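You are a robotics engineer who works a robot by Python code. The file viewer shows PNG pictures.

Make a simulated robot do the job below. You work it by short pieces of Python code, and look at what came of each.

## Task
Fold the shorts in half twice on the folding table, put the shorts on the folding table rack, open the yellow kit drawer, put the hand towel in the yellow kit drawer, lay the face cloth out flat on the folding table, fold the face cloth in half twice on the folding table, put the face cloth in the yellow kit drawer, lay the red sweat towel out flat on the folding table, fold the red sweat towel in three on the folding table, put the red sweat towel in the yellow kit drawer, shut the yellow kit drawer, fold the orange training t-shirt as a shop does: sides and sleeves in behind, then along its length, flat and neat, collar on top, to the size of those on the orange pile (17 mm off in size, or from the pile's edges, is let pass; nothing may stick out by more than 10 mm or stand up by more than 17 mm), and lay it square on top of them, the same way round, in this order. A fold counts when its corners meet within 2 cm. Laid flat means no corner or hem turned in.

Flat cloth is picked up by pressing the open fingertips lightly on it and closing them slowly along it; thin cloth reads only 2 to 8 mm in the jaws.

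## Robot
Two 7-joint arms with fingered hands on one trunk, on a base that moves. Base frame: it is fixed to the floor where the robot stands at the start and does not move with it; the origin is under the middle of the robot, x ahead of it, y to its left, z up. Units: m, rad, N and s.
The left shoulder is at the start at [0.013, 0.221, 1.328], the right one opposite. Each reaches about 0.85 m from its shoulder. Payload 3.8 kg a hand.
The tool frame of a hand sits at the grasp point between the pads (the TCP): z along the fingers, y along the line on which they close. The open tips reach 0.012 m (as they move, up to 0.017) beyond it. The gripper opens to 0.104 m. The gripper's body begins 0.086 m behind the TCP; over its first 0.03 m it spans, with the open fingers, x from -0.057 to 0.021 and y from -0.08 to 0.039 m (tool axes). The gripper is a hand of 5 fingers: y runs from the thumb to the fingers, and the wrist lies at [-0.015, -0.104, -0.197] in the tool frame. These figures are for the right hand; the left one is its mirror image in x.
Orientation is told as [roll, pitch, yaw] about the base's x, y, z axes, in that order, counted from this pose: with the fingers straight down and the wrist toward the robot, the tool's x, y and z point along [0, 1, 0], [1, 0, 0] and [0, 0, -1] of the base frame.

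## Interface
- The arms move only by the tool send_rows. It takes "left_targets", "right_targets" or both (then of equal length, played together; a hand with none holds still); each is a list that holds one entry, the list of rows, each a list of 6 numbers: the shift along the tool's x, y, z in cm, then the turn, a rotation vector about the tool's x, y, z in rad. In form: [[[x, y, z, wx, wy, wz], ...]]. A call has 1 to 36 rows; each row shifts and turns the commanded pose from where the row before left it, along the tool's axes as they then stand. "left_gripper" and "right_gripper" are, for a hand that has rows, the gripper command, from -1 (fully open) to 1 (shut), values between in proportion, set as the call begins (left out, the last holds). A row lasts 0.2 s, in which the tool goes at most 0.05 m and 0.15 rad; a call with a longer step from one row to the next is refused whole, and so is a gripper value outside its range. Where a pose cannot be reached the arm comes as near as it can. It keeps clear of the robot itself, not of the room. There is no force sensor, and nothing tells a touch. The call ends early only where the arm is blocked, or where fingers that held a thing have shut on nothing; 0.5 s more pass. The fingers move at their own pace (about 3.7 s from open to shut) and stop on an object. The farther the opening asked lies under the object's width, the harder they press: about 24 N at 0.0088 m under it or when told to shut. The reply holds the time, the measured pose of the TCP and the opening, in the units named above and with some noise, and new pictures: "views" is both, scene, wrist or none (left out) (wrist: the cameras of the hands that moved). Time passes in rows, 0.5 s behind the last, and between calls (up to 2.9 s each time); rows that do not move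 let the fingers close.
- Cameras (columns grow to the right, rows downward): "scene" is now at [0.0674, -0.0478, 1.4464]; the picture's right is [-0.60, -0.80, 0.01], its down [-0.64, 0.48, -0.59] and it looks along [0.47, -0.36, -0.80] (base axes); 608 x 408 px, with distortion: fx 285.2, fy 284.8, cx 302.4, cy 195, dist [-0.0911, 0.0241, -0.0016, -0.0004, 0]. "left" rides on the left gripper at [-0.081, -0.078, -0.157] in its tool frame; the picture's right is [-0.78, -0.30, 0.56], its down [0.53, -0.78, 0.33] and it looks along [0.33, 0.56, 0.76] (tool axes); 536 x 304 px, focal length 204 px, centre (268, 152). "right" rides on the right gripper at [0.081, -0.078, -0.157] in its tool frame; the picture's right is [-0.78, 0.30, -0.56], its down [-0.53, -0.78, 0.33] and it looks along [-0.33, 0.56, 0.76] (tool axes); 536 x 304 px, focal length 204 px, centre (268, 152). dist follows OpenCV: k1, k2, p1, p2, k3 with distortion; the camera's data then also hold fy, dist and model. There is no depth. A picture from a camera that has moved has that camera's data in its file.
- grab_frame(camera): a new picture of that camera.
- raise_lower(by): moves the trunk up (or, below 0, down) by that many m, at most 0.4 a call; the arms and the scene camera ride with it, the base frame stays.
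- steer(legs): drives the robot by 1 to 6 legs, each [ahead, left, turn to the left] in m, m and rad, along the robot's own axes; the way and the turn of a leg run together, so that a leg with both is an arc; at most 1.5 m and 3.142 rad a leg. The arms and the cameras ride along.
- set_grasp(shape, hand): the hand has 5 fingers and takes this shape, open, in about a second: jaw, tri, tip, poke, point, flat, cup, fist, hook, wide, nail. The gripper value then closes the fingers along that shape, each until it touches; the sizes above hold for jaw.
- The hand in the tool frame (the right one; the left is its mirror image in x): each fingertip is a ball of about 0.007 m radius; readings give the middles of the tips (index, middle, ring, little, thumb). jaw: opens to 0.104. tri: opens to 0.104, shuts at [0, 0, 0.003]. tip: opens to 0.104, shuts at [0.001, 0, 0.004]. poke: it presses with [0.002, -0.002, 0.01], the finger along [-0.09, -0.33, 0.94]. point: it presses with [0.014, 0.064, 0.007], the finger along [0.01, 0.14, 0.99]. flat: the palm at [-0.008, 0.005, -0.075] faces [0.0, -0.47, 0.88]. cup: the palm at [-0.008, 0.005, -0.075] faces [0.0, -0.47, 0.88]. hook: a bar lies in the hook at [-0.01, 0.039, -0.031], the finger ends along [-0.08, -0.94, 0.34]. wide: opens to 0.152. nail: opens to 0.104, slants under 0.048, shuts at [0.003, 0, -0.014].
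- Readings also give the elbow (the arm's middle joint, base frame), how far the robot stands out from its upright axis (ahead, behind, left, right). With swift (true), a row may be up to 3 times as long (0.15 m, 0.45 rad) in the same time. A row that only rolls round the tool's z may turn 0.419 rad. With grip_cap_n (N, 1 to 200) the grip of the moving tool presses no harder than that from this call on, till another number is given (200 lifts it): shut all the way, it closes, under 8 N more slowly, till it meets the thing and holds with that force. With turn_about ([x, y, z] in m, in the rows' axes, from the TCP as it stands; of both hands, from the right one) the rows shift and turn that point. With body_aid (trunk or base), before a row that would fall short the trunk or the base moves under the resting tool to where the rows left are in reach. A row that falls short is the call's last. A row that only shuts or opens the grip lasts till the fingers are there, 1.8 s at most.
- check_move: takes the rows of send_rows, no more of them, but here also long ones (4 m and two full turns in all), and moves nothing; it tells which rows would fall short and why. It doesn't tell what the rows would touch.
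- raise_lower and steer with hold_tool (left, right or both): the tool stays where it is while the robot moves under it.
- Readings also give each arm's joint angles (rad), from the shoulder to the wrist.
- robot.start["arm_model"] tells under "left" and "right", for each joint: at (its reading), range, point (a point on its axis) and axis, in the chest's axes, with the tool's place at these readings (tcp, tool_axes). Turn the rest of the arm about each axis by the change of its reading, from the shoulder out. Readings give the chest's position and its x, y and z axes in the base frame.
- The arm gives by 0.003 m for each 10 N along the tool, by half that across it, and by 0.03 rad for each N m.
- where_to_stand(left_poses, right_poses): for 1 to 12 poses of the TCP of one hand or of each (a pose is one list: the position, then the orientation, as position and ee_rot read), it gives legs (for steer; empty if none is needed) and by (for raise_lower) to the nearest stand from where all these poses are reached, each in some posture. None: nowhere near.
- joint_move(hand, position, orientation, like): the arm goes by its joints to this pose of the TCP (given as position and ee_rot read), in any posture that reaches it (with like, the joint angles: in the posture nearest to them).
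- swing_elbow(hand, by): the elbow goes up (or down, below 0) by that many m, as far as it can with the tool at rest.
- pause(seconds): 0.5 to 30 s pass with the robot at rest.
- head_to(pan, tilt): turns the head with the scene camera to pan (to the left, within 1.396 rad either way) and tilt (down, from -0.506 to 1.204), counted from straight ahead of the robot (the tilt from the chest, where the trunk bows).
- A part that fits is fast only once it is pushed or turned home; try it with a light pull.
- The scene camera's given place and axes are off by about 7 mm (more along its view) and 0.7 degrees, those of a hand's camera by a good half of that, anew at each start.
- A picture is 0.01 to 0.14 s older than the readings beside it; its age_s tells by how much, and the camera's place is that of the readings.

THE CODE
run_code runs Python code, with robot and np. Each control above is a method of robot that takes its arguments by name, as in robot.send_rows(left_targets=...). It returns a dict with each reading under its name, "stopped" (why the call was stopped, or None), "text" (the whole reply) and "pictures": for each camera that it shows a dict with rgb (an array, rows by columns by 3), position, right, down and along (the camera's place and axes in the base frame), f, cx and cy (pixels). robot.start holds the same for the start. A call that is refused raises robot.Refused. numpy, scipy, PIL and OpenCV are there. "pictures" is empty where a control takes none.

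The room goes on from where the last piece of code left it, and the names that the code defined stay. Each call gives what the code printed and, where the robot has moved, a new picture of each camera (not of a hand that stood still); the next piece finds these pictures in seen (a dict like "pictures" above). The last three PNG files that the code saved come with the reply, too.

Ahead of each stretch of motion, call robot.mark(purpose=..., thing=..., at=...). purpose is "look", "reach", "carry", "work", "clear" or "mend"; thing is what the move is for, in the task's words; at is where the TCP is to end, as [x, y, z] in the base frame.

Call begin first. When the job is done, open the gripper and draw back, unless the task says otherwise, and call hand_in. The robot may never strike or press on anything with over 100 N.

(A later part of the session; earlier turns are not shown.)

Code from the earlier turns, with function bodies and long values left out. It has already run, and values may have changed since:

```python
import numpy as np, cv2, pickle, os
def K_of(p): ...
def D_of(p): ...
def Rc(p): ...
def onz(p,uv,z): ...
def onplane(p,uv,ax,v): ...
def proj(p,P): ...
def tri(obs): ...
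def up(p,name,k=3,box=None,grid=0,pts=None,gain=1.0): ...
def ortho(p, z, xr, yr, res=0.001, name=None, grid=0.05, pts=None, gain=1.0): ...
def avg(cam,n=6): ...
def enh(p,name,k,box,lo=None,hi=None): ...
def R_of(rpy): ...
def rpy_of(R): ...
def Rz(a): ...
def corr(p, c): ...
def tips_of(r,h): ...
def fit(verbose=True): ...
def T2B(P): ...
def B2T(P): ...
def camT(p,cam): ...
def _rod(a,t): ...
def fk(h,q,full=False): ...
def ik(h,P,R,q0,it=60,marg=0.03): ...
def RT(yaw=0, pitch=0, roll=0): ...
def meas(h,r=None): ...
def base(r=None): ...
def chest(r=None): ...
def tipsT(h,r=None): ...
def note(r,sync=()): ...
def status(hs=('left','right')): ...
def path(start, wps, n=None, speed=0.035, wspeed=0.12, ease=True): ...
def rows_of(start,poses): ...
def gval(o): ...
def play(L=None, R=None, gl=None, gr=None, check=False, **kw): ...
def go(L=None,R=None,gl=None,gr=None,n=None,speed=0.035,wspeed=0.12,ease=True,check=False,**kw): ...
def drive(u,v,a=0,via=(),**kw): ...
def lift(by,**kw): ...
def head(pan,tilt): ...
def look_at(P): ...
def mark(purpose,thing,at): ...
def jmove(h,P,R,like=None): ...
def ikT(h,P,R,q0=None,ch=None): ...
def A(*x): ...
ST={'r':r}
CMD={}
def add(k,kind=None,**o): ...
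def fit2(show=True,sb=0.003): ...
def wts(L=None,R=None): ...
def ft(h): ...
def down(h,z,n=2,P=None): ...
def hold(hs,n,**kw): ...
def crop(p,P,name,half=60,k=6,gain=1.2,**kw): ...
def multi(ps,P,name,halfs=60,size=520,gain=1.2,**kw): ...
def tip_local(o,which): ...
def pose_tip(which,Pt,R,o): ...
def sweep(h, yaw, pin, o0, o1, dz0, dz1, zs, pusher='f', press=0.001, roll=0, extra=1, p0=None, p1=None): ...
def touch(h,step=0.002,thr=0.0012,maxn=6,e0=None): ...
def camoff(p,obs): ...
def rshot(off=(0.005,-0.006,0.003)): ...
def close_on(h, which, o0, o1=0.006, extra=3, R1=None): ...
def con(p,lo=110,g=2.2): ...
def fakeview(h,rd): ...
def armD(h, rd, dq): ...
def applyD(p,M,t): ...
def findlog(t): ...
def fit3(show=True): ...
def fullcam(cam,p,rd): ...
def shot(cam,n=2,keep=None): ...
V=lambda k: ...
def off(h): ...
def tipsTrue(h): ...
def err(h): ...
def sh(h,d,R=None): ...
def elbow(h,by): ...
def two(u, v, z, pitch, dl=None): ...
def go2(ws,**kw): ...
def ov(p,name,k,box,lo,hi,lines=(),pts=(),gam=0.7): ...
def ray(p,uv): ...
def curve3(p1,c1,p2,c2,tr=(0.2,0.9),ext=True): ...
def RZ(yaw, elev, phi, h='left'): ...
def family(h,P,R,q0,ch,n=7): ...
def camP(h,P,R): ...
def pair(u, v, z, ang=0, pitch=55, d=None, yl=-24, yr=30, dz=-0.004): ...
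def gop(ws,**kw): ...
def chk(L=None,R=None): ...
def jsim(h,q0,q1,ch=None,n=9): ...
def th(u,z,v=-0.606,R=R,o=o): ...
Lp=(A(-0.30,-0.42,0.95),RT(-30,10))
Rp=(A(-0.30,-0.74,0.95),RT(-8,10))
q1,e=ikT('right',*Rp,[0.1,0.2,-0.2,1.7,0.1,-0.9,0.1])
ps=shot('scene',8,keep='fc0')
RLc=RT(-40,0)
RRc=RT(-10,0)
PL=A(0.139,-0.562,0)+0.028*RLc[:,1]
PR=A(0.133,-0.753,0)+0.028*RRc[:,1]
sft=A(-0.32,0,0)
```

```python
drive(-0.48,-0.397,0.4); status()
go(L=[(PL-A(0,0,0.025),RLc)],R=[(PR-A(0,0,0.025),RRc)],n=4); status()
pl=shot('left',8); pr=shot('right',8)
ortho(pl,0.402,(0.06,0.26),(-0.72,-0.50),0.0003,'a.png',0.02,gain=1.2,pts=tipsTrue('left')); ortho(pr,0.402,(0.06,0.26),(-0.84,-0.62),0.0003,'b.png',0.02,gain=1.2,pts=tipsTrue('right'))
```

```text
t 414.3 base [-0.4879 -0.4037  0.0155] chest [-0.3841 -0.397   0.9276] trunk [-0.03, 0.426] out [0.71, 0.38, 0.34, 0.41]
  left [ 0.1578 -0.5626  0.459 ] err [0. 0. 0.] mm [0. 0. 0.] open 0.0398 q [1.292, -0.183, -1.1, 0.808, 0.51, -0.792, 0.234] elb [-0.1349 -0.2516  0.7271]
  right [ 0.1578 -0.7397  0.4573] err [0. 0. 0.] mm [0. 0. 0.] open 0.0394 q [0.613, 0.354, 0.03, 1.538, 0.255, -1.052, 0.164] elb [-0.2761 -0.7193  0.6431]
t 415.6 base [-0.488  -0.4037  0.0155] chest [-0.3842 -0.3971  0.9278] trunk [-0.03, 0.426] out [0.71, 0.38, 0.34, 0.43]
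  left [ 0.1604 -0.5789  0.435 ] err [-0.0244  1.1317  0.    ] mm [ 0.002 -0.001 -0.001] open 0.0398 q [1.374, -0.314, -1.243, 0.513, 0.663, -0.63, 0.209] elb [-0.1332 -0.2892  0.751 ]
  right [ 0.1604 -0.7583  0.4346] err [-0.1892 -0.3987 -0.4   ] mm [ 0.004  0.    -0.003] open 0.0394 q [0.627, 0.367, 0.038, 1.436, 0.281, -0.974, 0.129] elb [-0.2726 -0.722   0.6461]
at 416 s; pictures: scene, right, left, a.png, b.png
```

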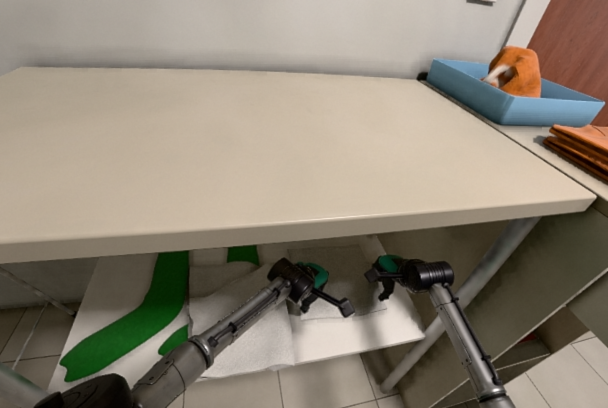

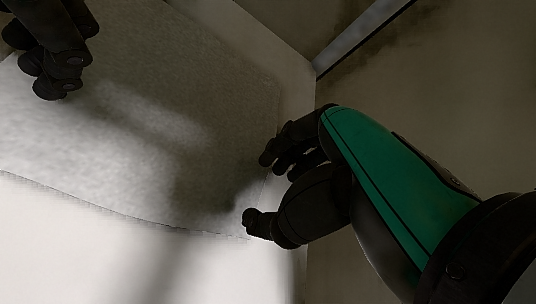

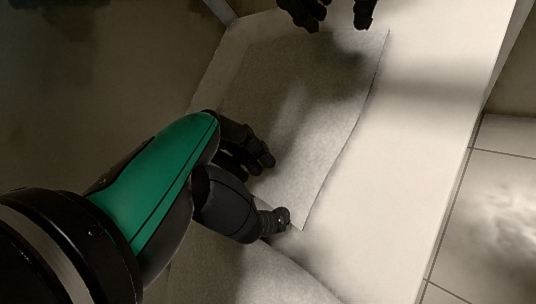

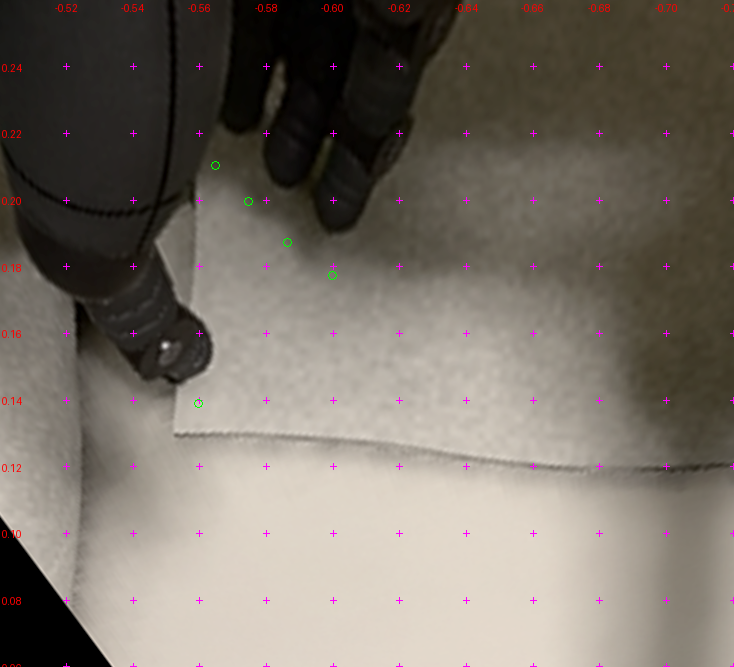

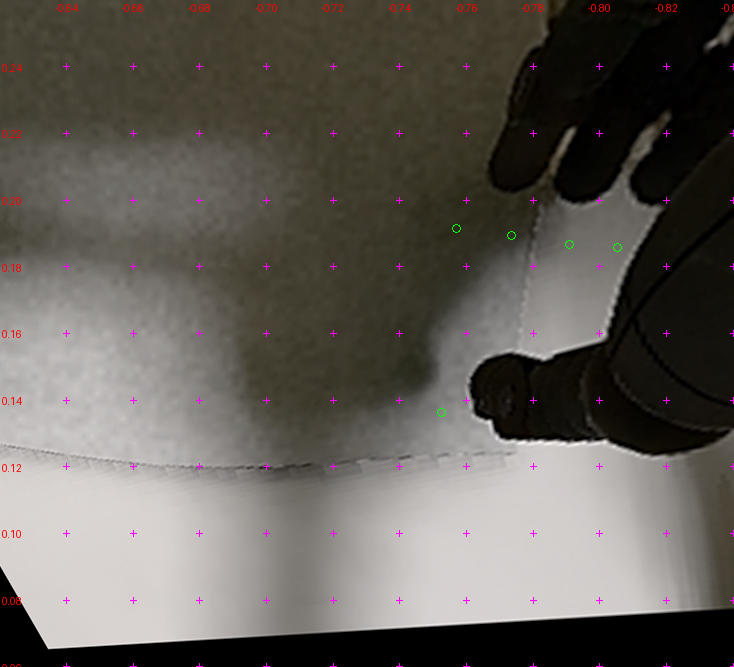

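```python
def touch2(hs,step=0.0015,thr=1.0,maxn=6,n=1,quiet=False):
    e0={h:err(h)[2] for h in hs}; act=list(hs)
    for i in range(maxn):
        kw={('L' if h=='left' else 'R'):[(CMD[h][0]-A(0,0,step),CMD[h][1])]*n for h in act}
        play(**kw)
        if not quiet: print([(h[0],round(CMD[h][0][2],4),round(err(h)[2],1)) for h in act])
        for h in list(act):
            e=err(h)[2]
            if e-e0[h]>thr: act.remove(h)
            else: e0[h]=min(e0[h],e)
        if not act: return True
    return False
l=(A(*PL[:2],0.4175),RLc); r=(A(*PR[:2],0.416),RRc)
if chk(L=[(l[0]-A(0,0,0.006),RLc)],R=[r]):
    go(L=[l],R=[r],n=3); print(err('left'),err('right'))
    print(touch2(['left','right'])); status(); print(tipsT('left')[:,2],tipsT('right')[:,2])
```

```text
left hand would fall short: row 1 (row 1: joint 2 at its end (1 is at the shoulder); short by 0.008 m and 0.0 rad; no clear posture reaches the last pose from here; it does with the base 0.1 m ahead and 0.0 to the left; with body_aid the robot looks for a place from which the rows are in reach)
at 416 s; pictures: scene
```

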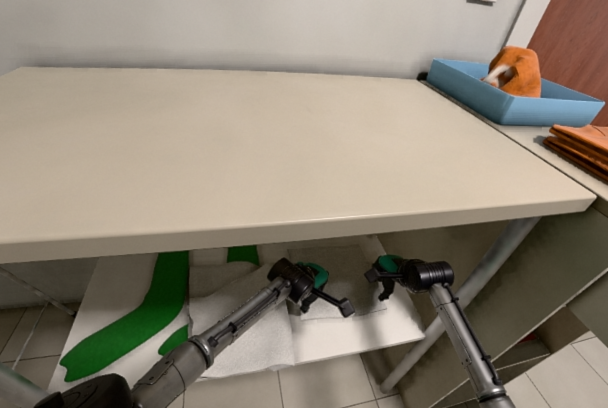

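```python
drive(-0.45,-0.425,0.8,hold_tool='both'); status()
if chk(L=[(l[0]-A(0,0,0.006),RLc)],R=[r]):
    go(L=[l],R=[r],n=3); print(err('left'),err('right'))
    print(touch2(['left','right'])); status(); print(tipsT('left')[:,2],tipsT('right')[:,2])
```

```text
t 417.3 base [-0.4434 -0.4193  0.0165] chest [-0.3455 -0.4186  0.9278] trunk [-0.03, 0.426] out [0.68, 0.36, 0.34, 0.41]
  left [ 0.1612 -0.5804  0.4348] err [0. 0. 0.] mm [0. 0. 0.] open 0.0398 q [1.269, -0.079, -1.283, 0.965, 0.499, -0.777, 0.419] elb [-0.0993 -0.2456  0.715 ]
  right [ 0.1603 -0.7584  0.4353] err [0. 0. 0.] mm [0. 0. 0.] open 0.0394 q [0.482, 0.344, 0.052, 1.621, 0.234, -1.011, 0.188] elb [-0.2741 -0.7381  0.636 ]
every row is in reach
[-0.9 -0.   0.3] [0.  0.2 0.1]
[('l', np.float64(0.416), np.float64(0.5)), ('r', np.float64(0.4145), np.float64(0.2))]
[('l', np.float64(0.4145), np.float64(-0.6)), ('r', np.float64(0.413), np.float64(0.2))]
[('l', np.float64(0.413), np.float64(-0.1)), ('r', np.float64(0.4115), np.float64(-0.3))]
[('l', np.float64(0.4115), np.float64(0.2)), ('r', np.float64(0.41), np.float64(-0.2))]
[('l', np.float64(0.41), np.float64(1.2)), ('r', np.float64(0.4085), np.float64(-0.2))]
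[('r', np.float64(0.407), np.float64(0.0))]
False
t 421.4 base [-0.4435 -0.4193  0.0165] chest [-0.3457 -0.4185  0.9281] trunk [-0.03, 0.426] out [0.68, 0.36, 0.34, 0.41]
  left [ 0.1606 -0.5805  0.4111] err [ 0.1968 -0.5299  1.1   ] mm [ 0.    -0.     0.005] open 0.0396 q [1.332, -0.105, -1.452, 0.857, 0.586, -0.665, 0.508] elb [-0.0915 -0.2539  0.7258]
  right [ 0.1604 -0.7574  0.407 ] err [-0.135   0.5052  0.    ] mm [ 0.004  0.    -0.005] open 0.0394 q [0.489, 0.326, 0.037, 1.532, 0.22, -0.927, 0.182] elb [-0.2714 -0.7331  0.635 ]
[0.4068 0.4064 0.4109 0.4233 0.4085] [0.4032 0.4031 0.4071 0.4191 0.4038]
at 421 s; pictures: scene, right, left
```

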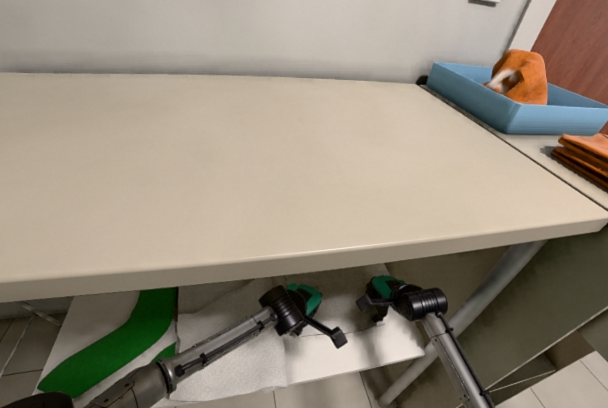

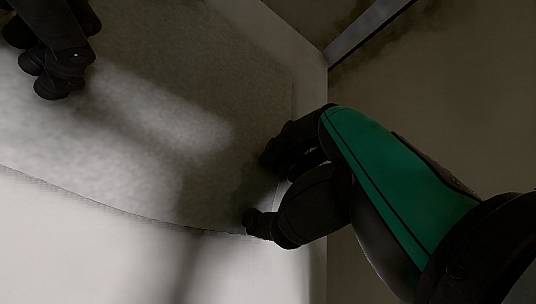

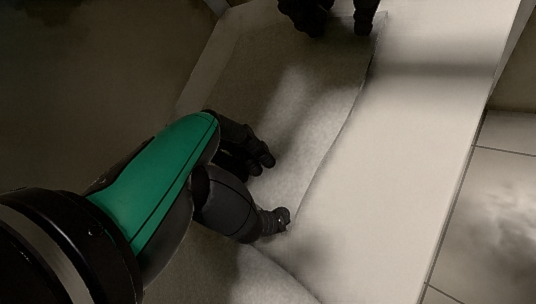

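```python
go(L=[(CMD['left'][0]-A(0,0,0.001),RT(-40,2))],R=[(CMD['right'][0]-A(0,0,0.0015),RT(-10,0.7))],n=1); print(err('left'),err('right'))
if err('right')[2]<1.0: print(touch2(['right'],thr=0.9,maxn=4))
hold(['left','right'],10,gl=1.0,gr=1.0); status(); print(ST['r']['left_fingertips'],ST['r']['right_fingertips'])
pl=shot('left',8); pr=shot('right',8)
up(pl,'a.png',5,(190,100,390,280),gain=1.7); up(pr,'b.png',5,(150,100,350,280),gain=1.7)
```

```text
[-0.  -0.6  2. ] [0.2 0.2 0.4]
[('r', np.float64(0.404), np.float64(1.0))]
[('r', np.float64(0.4025), np.float64(1.8))]
True
t 427.5 base [-0.4435 -0.4193  0.0165] chest [-0.3468 -0.4181  0.9285] trunk [-0.03, 0.426] out [0.66, 0.36, 0.34, 0.41]
  left [ 0.1592 -0.581   0.4116] err [-1.2031 -0.9992  2.6   ] mm [-0.004  0.     0.002] open 0.0 q [1.316, -0.077, -1.45, 0.899, 0.536, -0.639, 0.548] elb [-0.0934 -0.2463  0.7221]
  right [ 0.1605 -0.7574  0.4046] err [-0.0365  0.4882  2.1   ] mm [ 0.004  0.003 -0.005] open 0.0 q [0.483, 0.323, 0.037, 1.527, 0.216, -0.908, 0.182] elb [-0.2736 -0.733   0.6339]
[[-0.0075, 0.004, 0.0047], [0.0116, 0.0042, 0.0041], [0.0274, -0.0007, 0.001], [0.0433, 0.0018, -0.012], [0.0011, -0.0103, 0.0037]] [[0.0068, 0.0046, 0.0057], [-0.0101, 0.0053, 0.0043], [-0.0278, -0.0012, 0.0007], [-0.043, 0.0017, -0.0114], [0.0008, -0.011, 0.004]]
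at 428 s; pictures: scene, right, left, a.png, b.png
```

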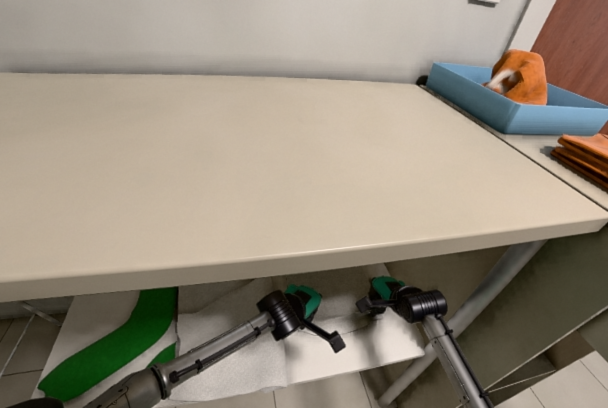

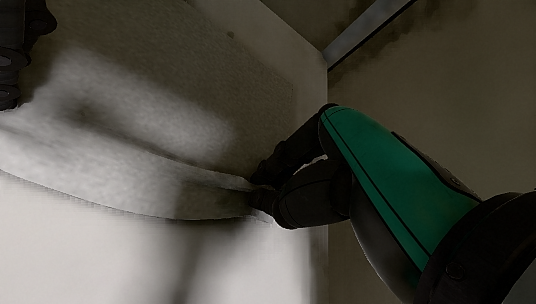

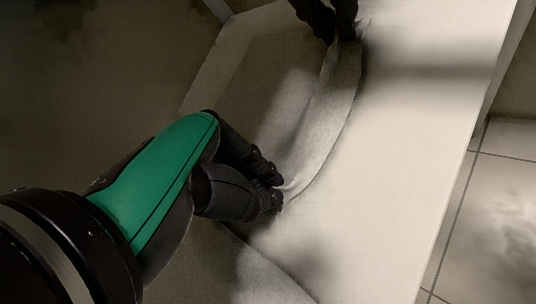

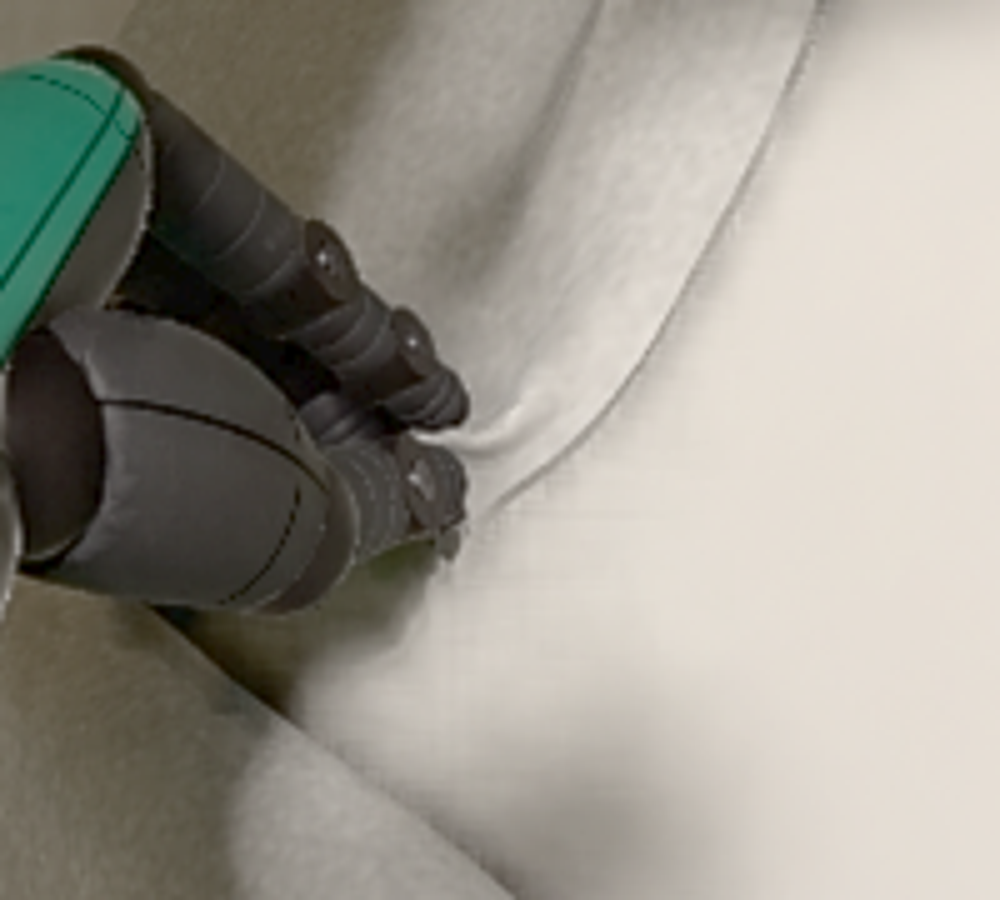

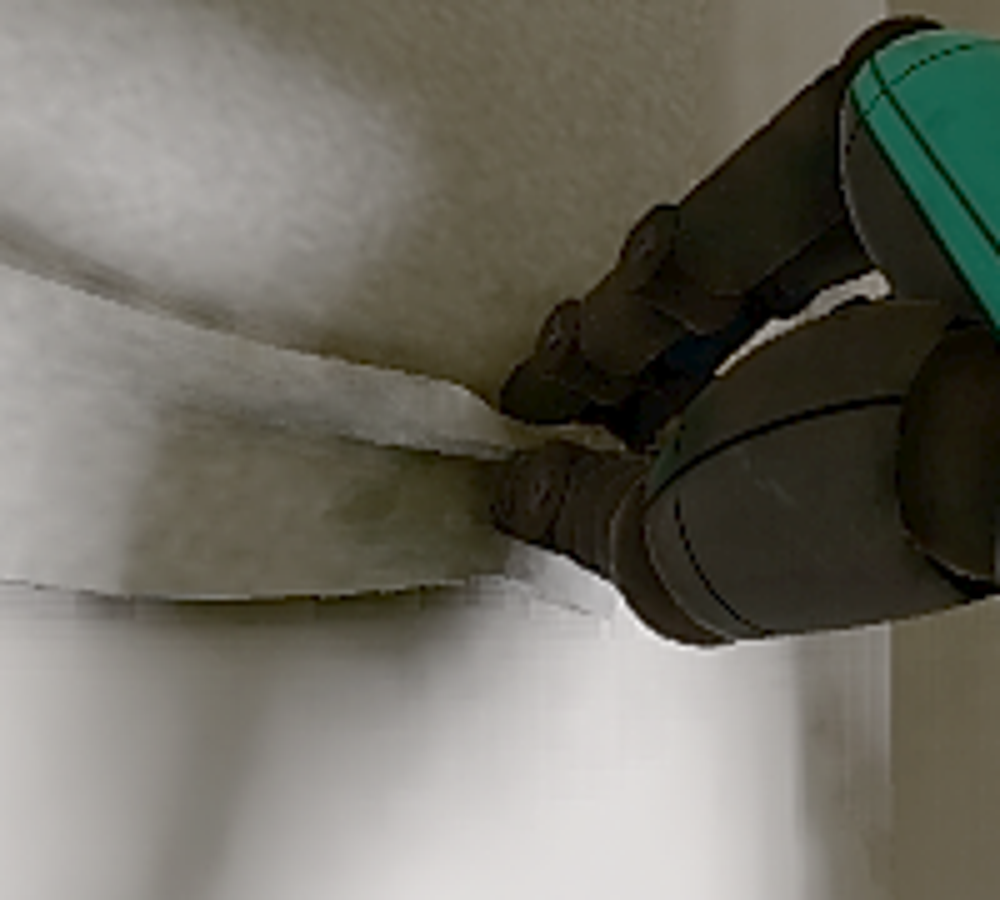

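```python
mark('carry','face cloth',A(0.12,-0.5,0.88))
Pl=CMD['left'][0].copy(); Pr=CMD['right'][0].copy()
L=[(Pl+A(0,0,0.03),RT(-40,3)),(Pl+A(0,0.012,0.10),RT(-35,15))]; Rr=[(Pr+A(0,0,0.03),RT(-10,3)),(Pr+A(0,0.015,0.10),RT(-5,15))]
if chk(L=L,R=Rr):
    go(L=L,R=Rr,n=7); status(); print(ST['r']['left_fingertips'],ST['r']['right_fingertips'])
    pl=shot('left',4); pr=shot('right',4); up(pl,'a.png',2,gain=1.4); up(pr,'b.png',2,gain=1.4)
```

```text
every row is in reach
t 429.4 base [-0.4435 -0.4193  0.0165] chest [-0.3455 -0.4186  0.9279] trunk [-0.03, 0.426] out [0.65, 0.36, 0.34, 0.39]
  left [ 0.1606 -0.5676  0.5089] err [ 0.1836  0.3592 -0.1   ] mm [ 0.001  0.001 -0.003] open 0.0 q [1.333, 0.18, -1.426, 1.429, 0.199, -0.791, 0.925] elb [-0.0886 -0.1713  0.723 ]
  right [ 0.1611 -0.7429  0.5026] err [0.5344 0.0018 0.1   ] mm [-0.002  0.002 -0.004] open 0.0 q [0.316, 0.36, 0.098, 1.888, 0.241, -0.85, 0.166] elb [-0.3191 -0.7445  0.6371]
[[-0.0071, 0.0054, 0.0052], [0.0118, 0.0042, 0.005], [0.0274, -0.0007, 0.001], [0.0433, 0.0018, -0.012], [0.0009, -0.0093, 0.0039]] [[0.0068, 0.0046, 0.0057], [-0.0101, 0.0053, 0.0043], [-0.0278, -0.0012, 0.0007], [-0.043, 0.0017, -0.0114], [0.0003, -0.0108, 0.004]]
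at 429 s; pictures: scene, right, left, a.png, b.png
```

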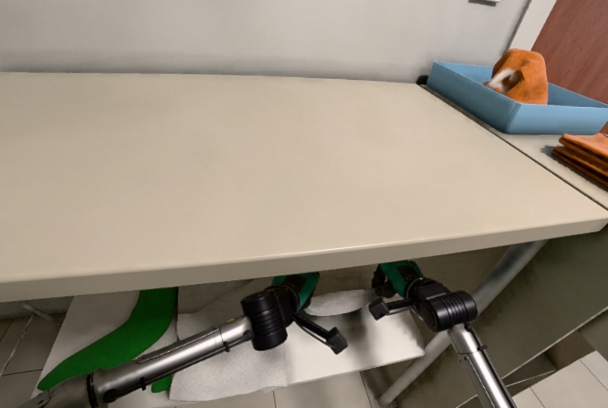

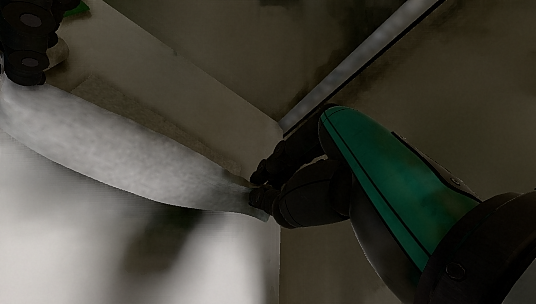

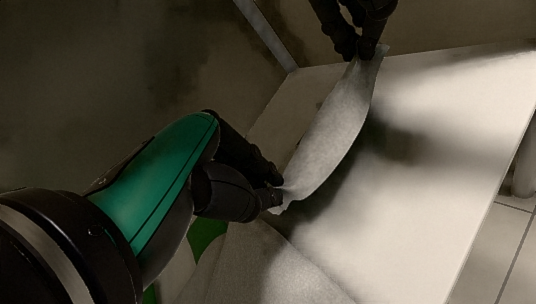

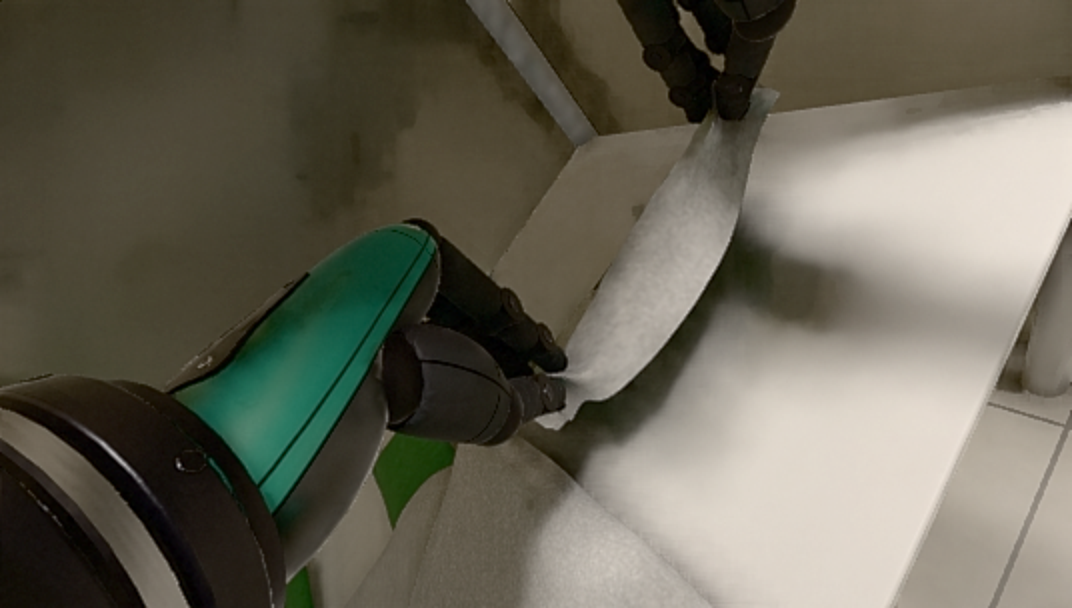

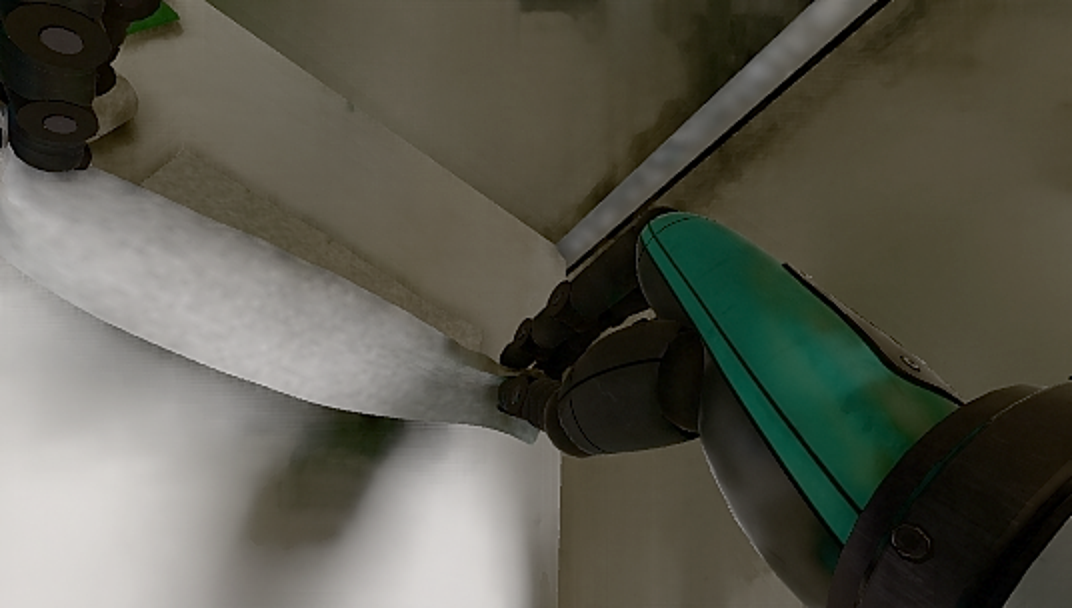

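```python
drive(-0.80,-0.425,0.9); status()
lift(0.36); status()
Pl=CMD['left'][0].copy(); Pr=CMD['right'][0].copy(); DF=np.linalg.norm((Pl-Pr)[:2]); print(DF,Pl-Pr)
```

```text
t 432.3 base [-0.805  -0.4185 -0.0025] chest [-0.7011 -0.4218  0.9282] trunk [-0.03, 0.426] out [0.65, 0.38, 0.35, 0.39]
  left [-0.1961 -0.5758  0.5089] err [0. 0. 0.] mm [0. 0. 0.] open 0.0 q [1.335, 0.18, -1.426, 1.428, 0.201, -0.791, 0.923] elb [-0.4418 -0.1775  0.7232]
  right [-0.1976 -0.751   0.5018] err [0. 0. 0.] mm [0. 0. 0.] open 0.0 q [0.316, 0.36, 0.096, 1.888, 0.243, -0.85, 0.166] elb [-0.6779 -0.7486  0.6359]
t 437.4 base [-0.8048 -0.4185 -0.0025] chest [-0.8286 -0.4223  1.3208] trunk [-0.39, 0.066] out [0.65, 0.38, 0.35, 0.39]
  left [-0.1966 -0.5757  0.8677] err [0. 0. 0.] mm [0. 0. 0.] open 0.0 q [0.93, -0.339, -0.894, 0.295, 0.614, -0.293, -0.072] elb [-0.5656 -0.3194  1.1719]
  right [-0.1972 -0.7503  0.8609] err [0. 0. 0.] mm [0. 0. 0.] open 0.0 q [0.318, 0.309, -0.07, 1.239, 0.227, -0.635, 0.108] elb [-0.6769 -0.7294  1.063 ]
0.1745262444447826 [0.0006 0.1745 0.0068]
at 438 s; pictures: scene, right, left
```

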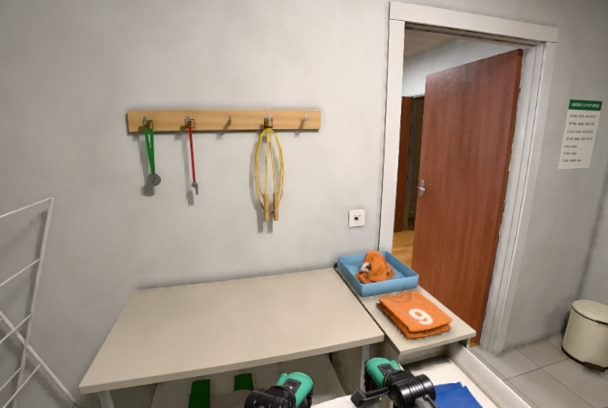

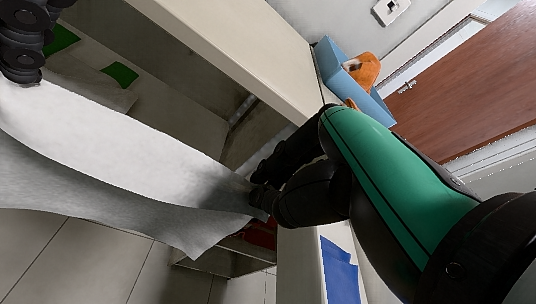

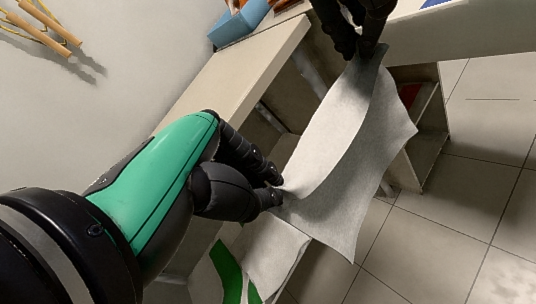

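```python
def fc(u,v,z,pitch,d=0.176,yl=-38,yr=-8,dz=0.0):
    return (A(u,v+d/2,z+dz),RT(yl,pitch)),(A(u,v-d/2,z),RT(yr,pitch))
def gow(P,**kw): return go(L=[p[0] for p in P],R=[p[1] for p in P],**kw)
def chw(P): return chk(L=[p[0] for p in P],R=[p[1] for p in P])
W=[fc(-0.23,-0.55,0.99,20,dz=0.004),fc(-0.22,-0.44,1.09,28,dz=0.002)]
if chw(W):
    gow(W,n=12); status()
    drive(-0.33,-0.43,0); look_at(A(0.14,-0.44,0.86)); status()
    ps=shot('scene',4); pl=shot('left',4); pr=shot('right',4); up(ps,'a.png',2)
```

```text
every row is in reach
t 441.4 base [-0.8048 -0.4186 -0.0025] chest [-0.8289 -0.4222  1.3203] trunk [-0.39, 0.066] out [0.62, 0.38, 0.49, 0.34]
  left [-0.2192 -0.3525  1.0938] err [ 0.8335 -0.4765  1.8   ] mm [ 0.002  0.003 -0.001] open 0.0 q [0.925, 0.785, -1.023, 1.735, 0.916, -0.569, 0.241] elb [-0.6029 -0.0116  1.1949]
  right [-0.22   -0.5292  1.0916] err [ 0.0357 -1.2037  1.6   ] mm [-0.002  0.002 -0.002] open 0.0 q [0.442, 0.201, -0.513, 1.873, -0.312, -1.251, 0.696] elb [-0.6451 -0.6872  1.0682]
t 447.7 base [-0.3245 -0.4342  0.0035] chest [-0.3532 -0.4312  1.3203] trunk [-0.39, 0.066] out [0.62, 0.36, 0.49, 0.34]
  left [ 0.2567 -0.3609  1.0938] err [ 0.8563  0.2585 -0.8   ] mm [-0.001  0.001  0.001] open 0.0 q [0.925, 0.785, -1.023, 1.735, 0.915, -0.569, 0.243] elb [-0.1275 -0.0204  1.1951]
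  right [ 0.2557 -0.5371  1.0922] err [ 0.6422  0.1938 -0.4   ] mm [-0.002  0.    -0.001] open 0.0 q [0.442, 0.201, -0.511, 1.874, -0.312, -1.251, 0.695] elb [-0.1687 -0.6962  1.0681]
at 448 s; pictures: scene, right, left, a.png
```

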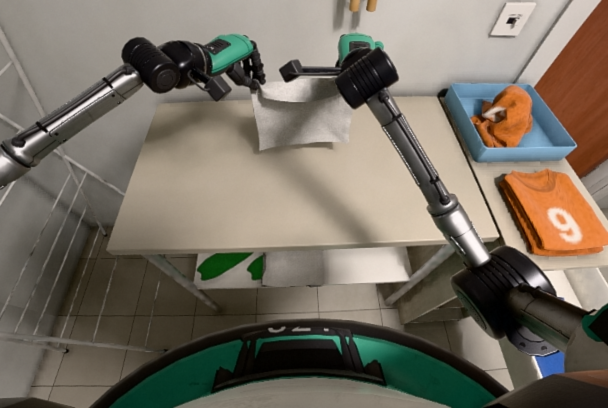

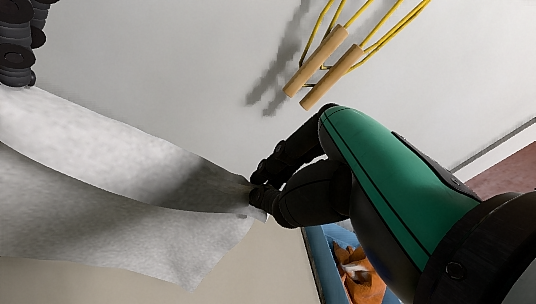

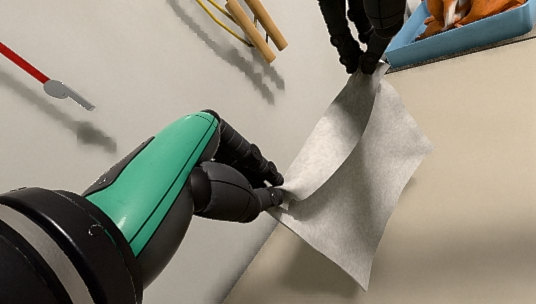

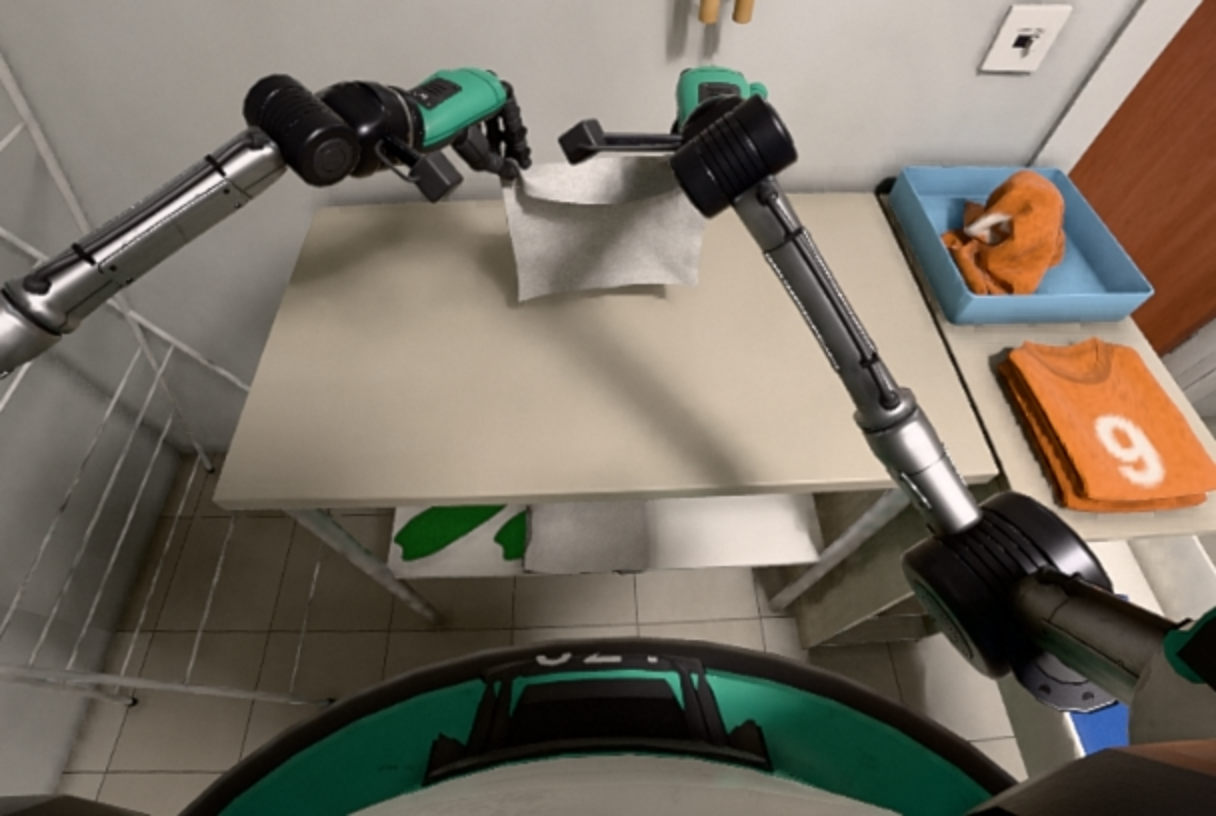

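```python
print(tri([(ps,(259.5,151)),(pl,(367,293))]),tri([(ps,(348.5,142)),(pl,(432,148)),(pr,(192,291))]))
W=[fc(0.335,-0.447,1.065,30),fc(0.325,-0.447,1.035,28),fc(0.27,-0.447,1.01,24),fc(0.20,-0.447,0.955,16),fc(0.145,-0.447,0.90,7),fc(0.125,-0.447,0.878,1.5,dz=0.002)]
if chw(W):
    gow(W,n=22); status()
    ps=shot('scene',4); pl=shot('left',4); pr=shot('right',4); ortho(ps,0.862,(-0.02,0.42),(-0.66,-0.22),0.0005,'a.png',0.05)
```

```text
(array([ 0.2352, -0.3433,  0.907 ]), [array([-0.3,  0.2]), array([ 0. , -0.9])]) (array([ 0.2407, -0.5636,  0.9219]), [array([-0.6,  1. ]), array([ 0.8, -1.3]), array([ 0.6, -2.2])])
every row is in reach
t 453.7 base [-0.3245 -0.4342  0.0035] chest [-0.3534 -0.4312  1.3204] trunk [-0.39, 0.066] out [0.51, 0.36, 0.47, 0.37]
  left [ 0.1258 -0.3587  0.8798] err [ 0.78    0.3045 -0.2   ] mm [0.002 0.    0.001] open 0.0 q [0.658, 0.726, -1.164, 1.751, 0.646, -0.792, 0.372] elb [-0.1636 -0.0355  1.138 ]
  right [ 0.125  -0.5354  0.8774] err [-0.0178 -0.4227 -0.6   ] mm [-0.002  0.002 -0.003] open 0.0 q [0.154, 0.328, -0.614, 1.824, -0.138, -1.279, 0.843] elb [-0.2487 -0.7303  1.0441]
at 454 s; pictures: scene, right, left, a.png
```

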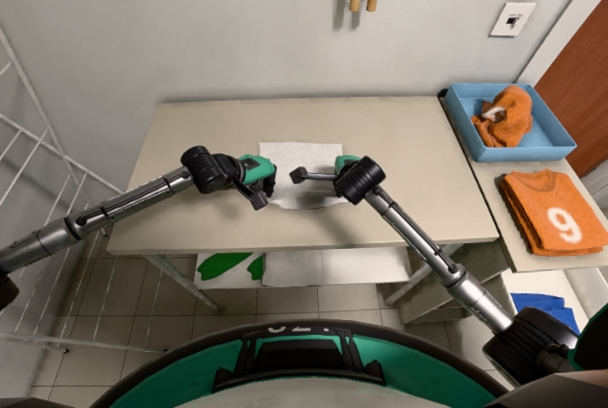

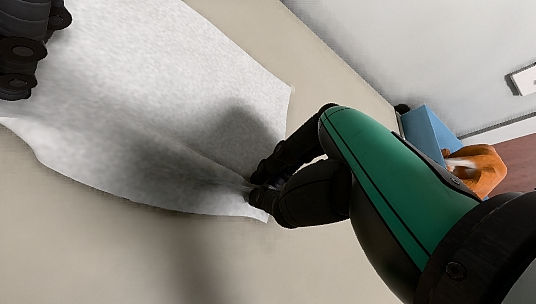

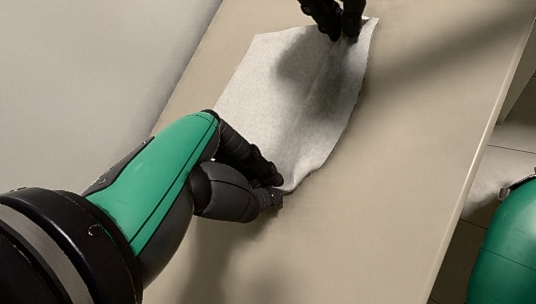

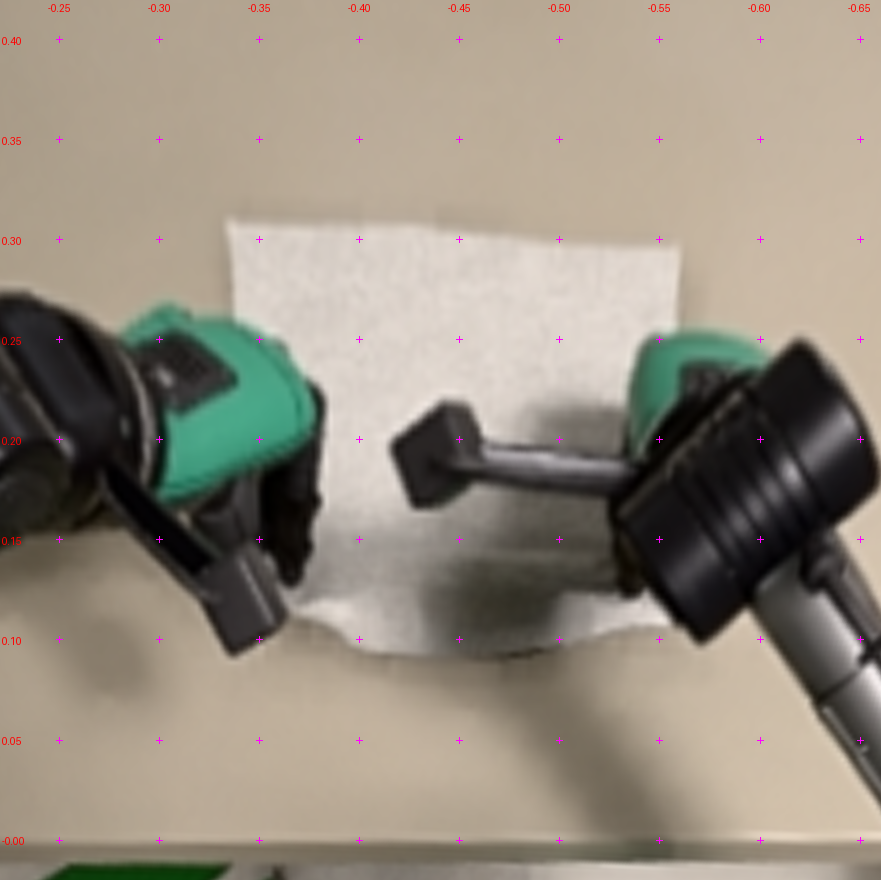

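```python
gow([fc(0.122,-0.447,0.8735,1.0,dz=0.002,d=0.178)],n=2); print(err('left'),err('right'))
touch2(['left','right'],step=0.001,thr=0.6,maxn=5)
hold(['left','right'],10,gl=gval(0.045),gr=gval(0.045)); print(ST['r']['left_opening'],ST['r']['right_opening'],err('left'),err('right'))
mark('clear','face cloth',A(0.16,-0.45,0.95))
Pl=CMD['left'][0].copy(); Pr=CMD['right'][0].copy()
go(L=[(Pl+A(0,0,0.02),RT(-36,1)),(A(0.17,-0.30,0.945),RT(-25,6))],R=[(Pr+A(0,0,0.02),RT(-6,1)),(A(0.17,-0.60,0.945),RT(10,6))],n=7)
ps=shot('scene',6); pl=shot('left',6); pr=shot('right',6); ortho(ps,0.861,(-0.02,0.42),(-0.66,-0.22),0.0005,'a.png',0.05); up(pl,'b.png',2); up(pr,'c.png',2)
```

```text
[ 1.7 -0.6  2.1] [ 0.2 -0.2 -0.2]
[('l', np.float64(0.8745), np.float64(2.7)), ('r', np.float64(0.8725), np.float64(0.0))]
[('r', np.float64(0.8715), np.float64(-0.2))]
[('r', np.float64(0.8705), np.float64(0.3))]
[('r', np.float64(0.8695), np.float64(1.3))]
0.045 0.0222 [ 1.3 -0.4  0.8] [ 1.1 -0.7  0.6]
at 463 s; pictures: scene, right, left, a.png, b.png, c.png
```

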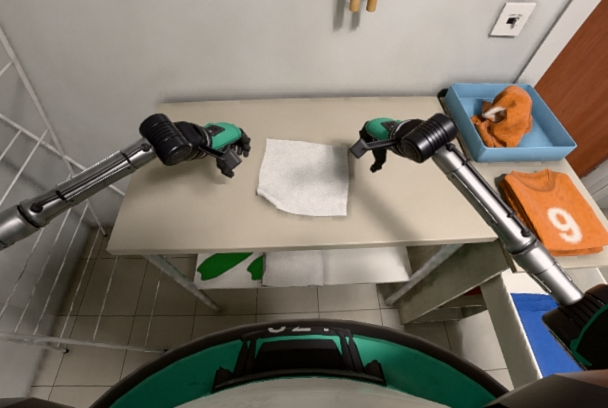

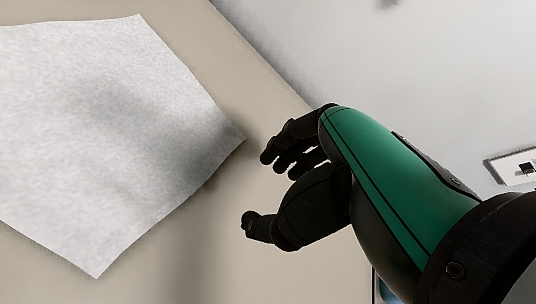

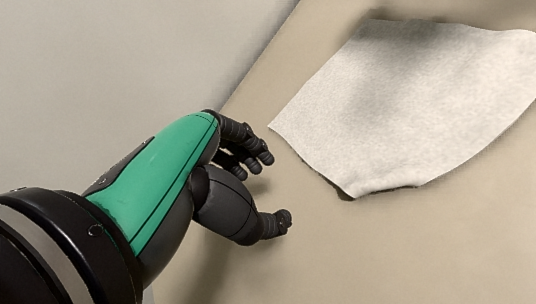

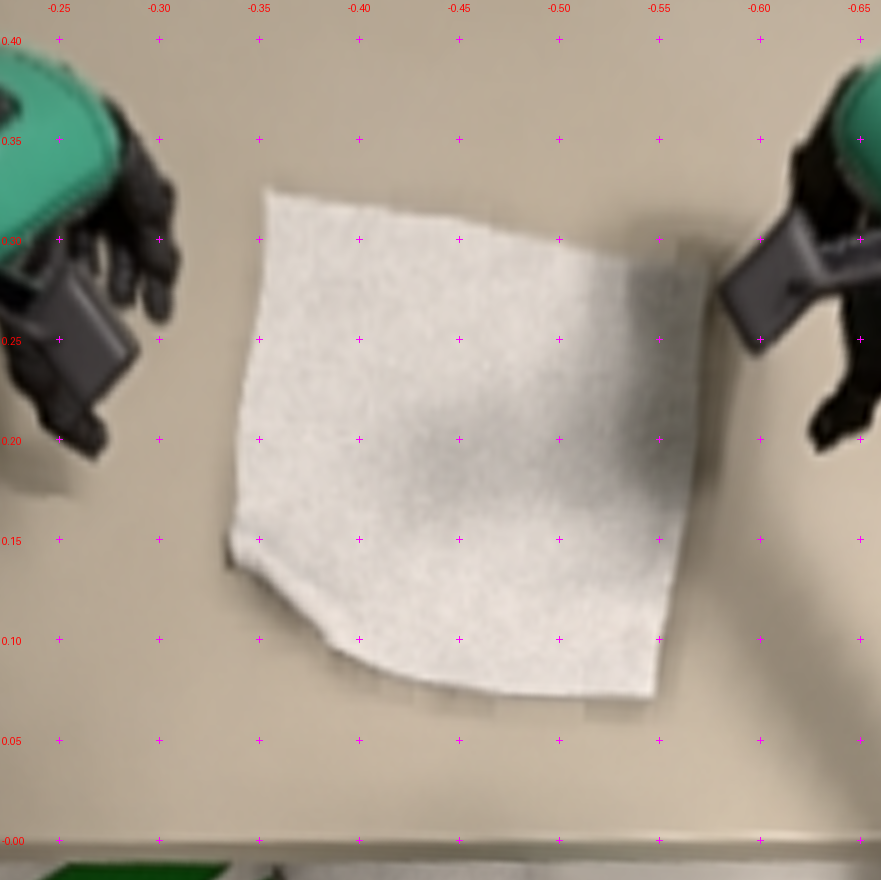

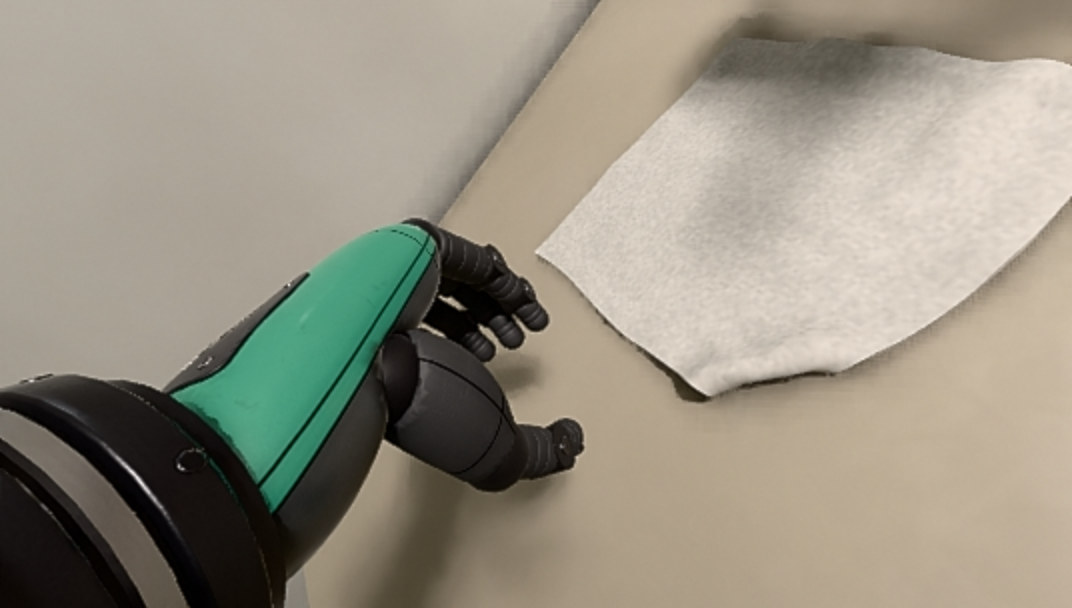

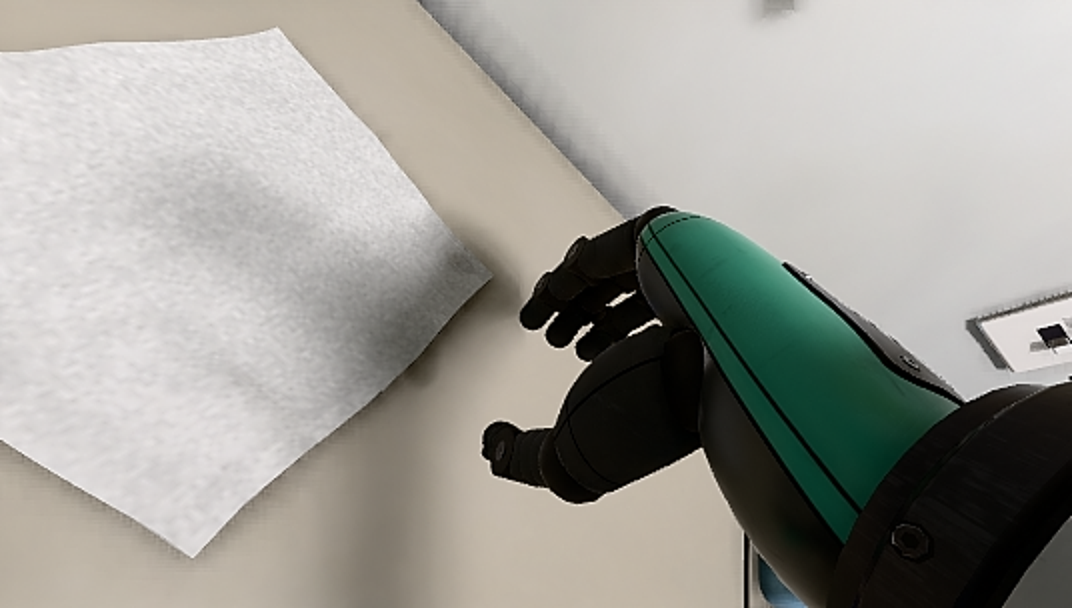

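```python
mark('mend','face cloth',A(0.275,-0.595,0.87))
go(R=[(A(0.225,-0.535,0.90),RT(0,2)),(A(0.235,-0.52,0.8725),RT(-4,0.7))],n=6); print(err('right'))
touch2(['right'],step=0.0015,thr=0.7,maxn=4)
P,R=CMD['right']
go(R=[(P+A(0.04,-0.07,0),RT(3,0.7))],n=6); print(err('right'))
ps=shot('scene',6); pl=shot('left',6); ortho(ps,0.861,(-0.02,0.42),(-0.70,-0.26),0.0005,'a.png',0.05); up(pl,'b.png',4,(280,20,536,220))
```

```text
[ 0.3 -0.3 -1. ]
[('r', np.float64(0.871), np.float64(-0.8))]
[('r', np.float64(0.8695), np.float64(0.4))]
[ 1.  -0.9  0.1]
at 468 s; pictures: scene, right, a.png, b.png
```

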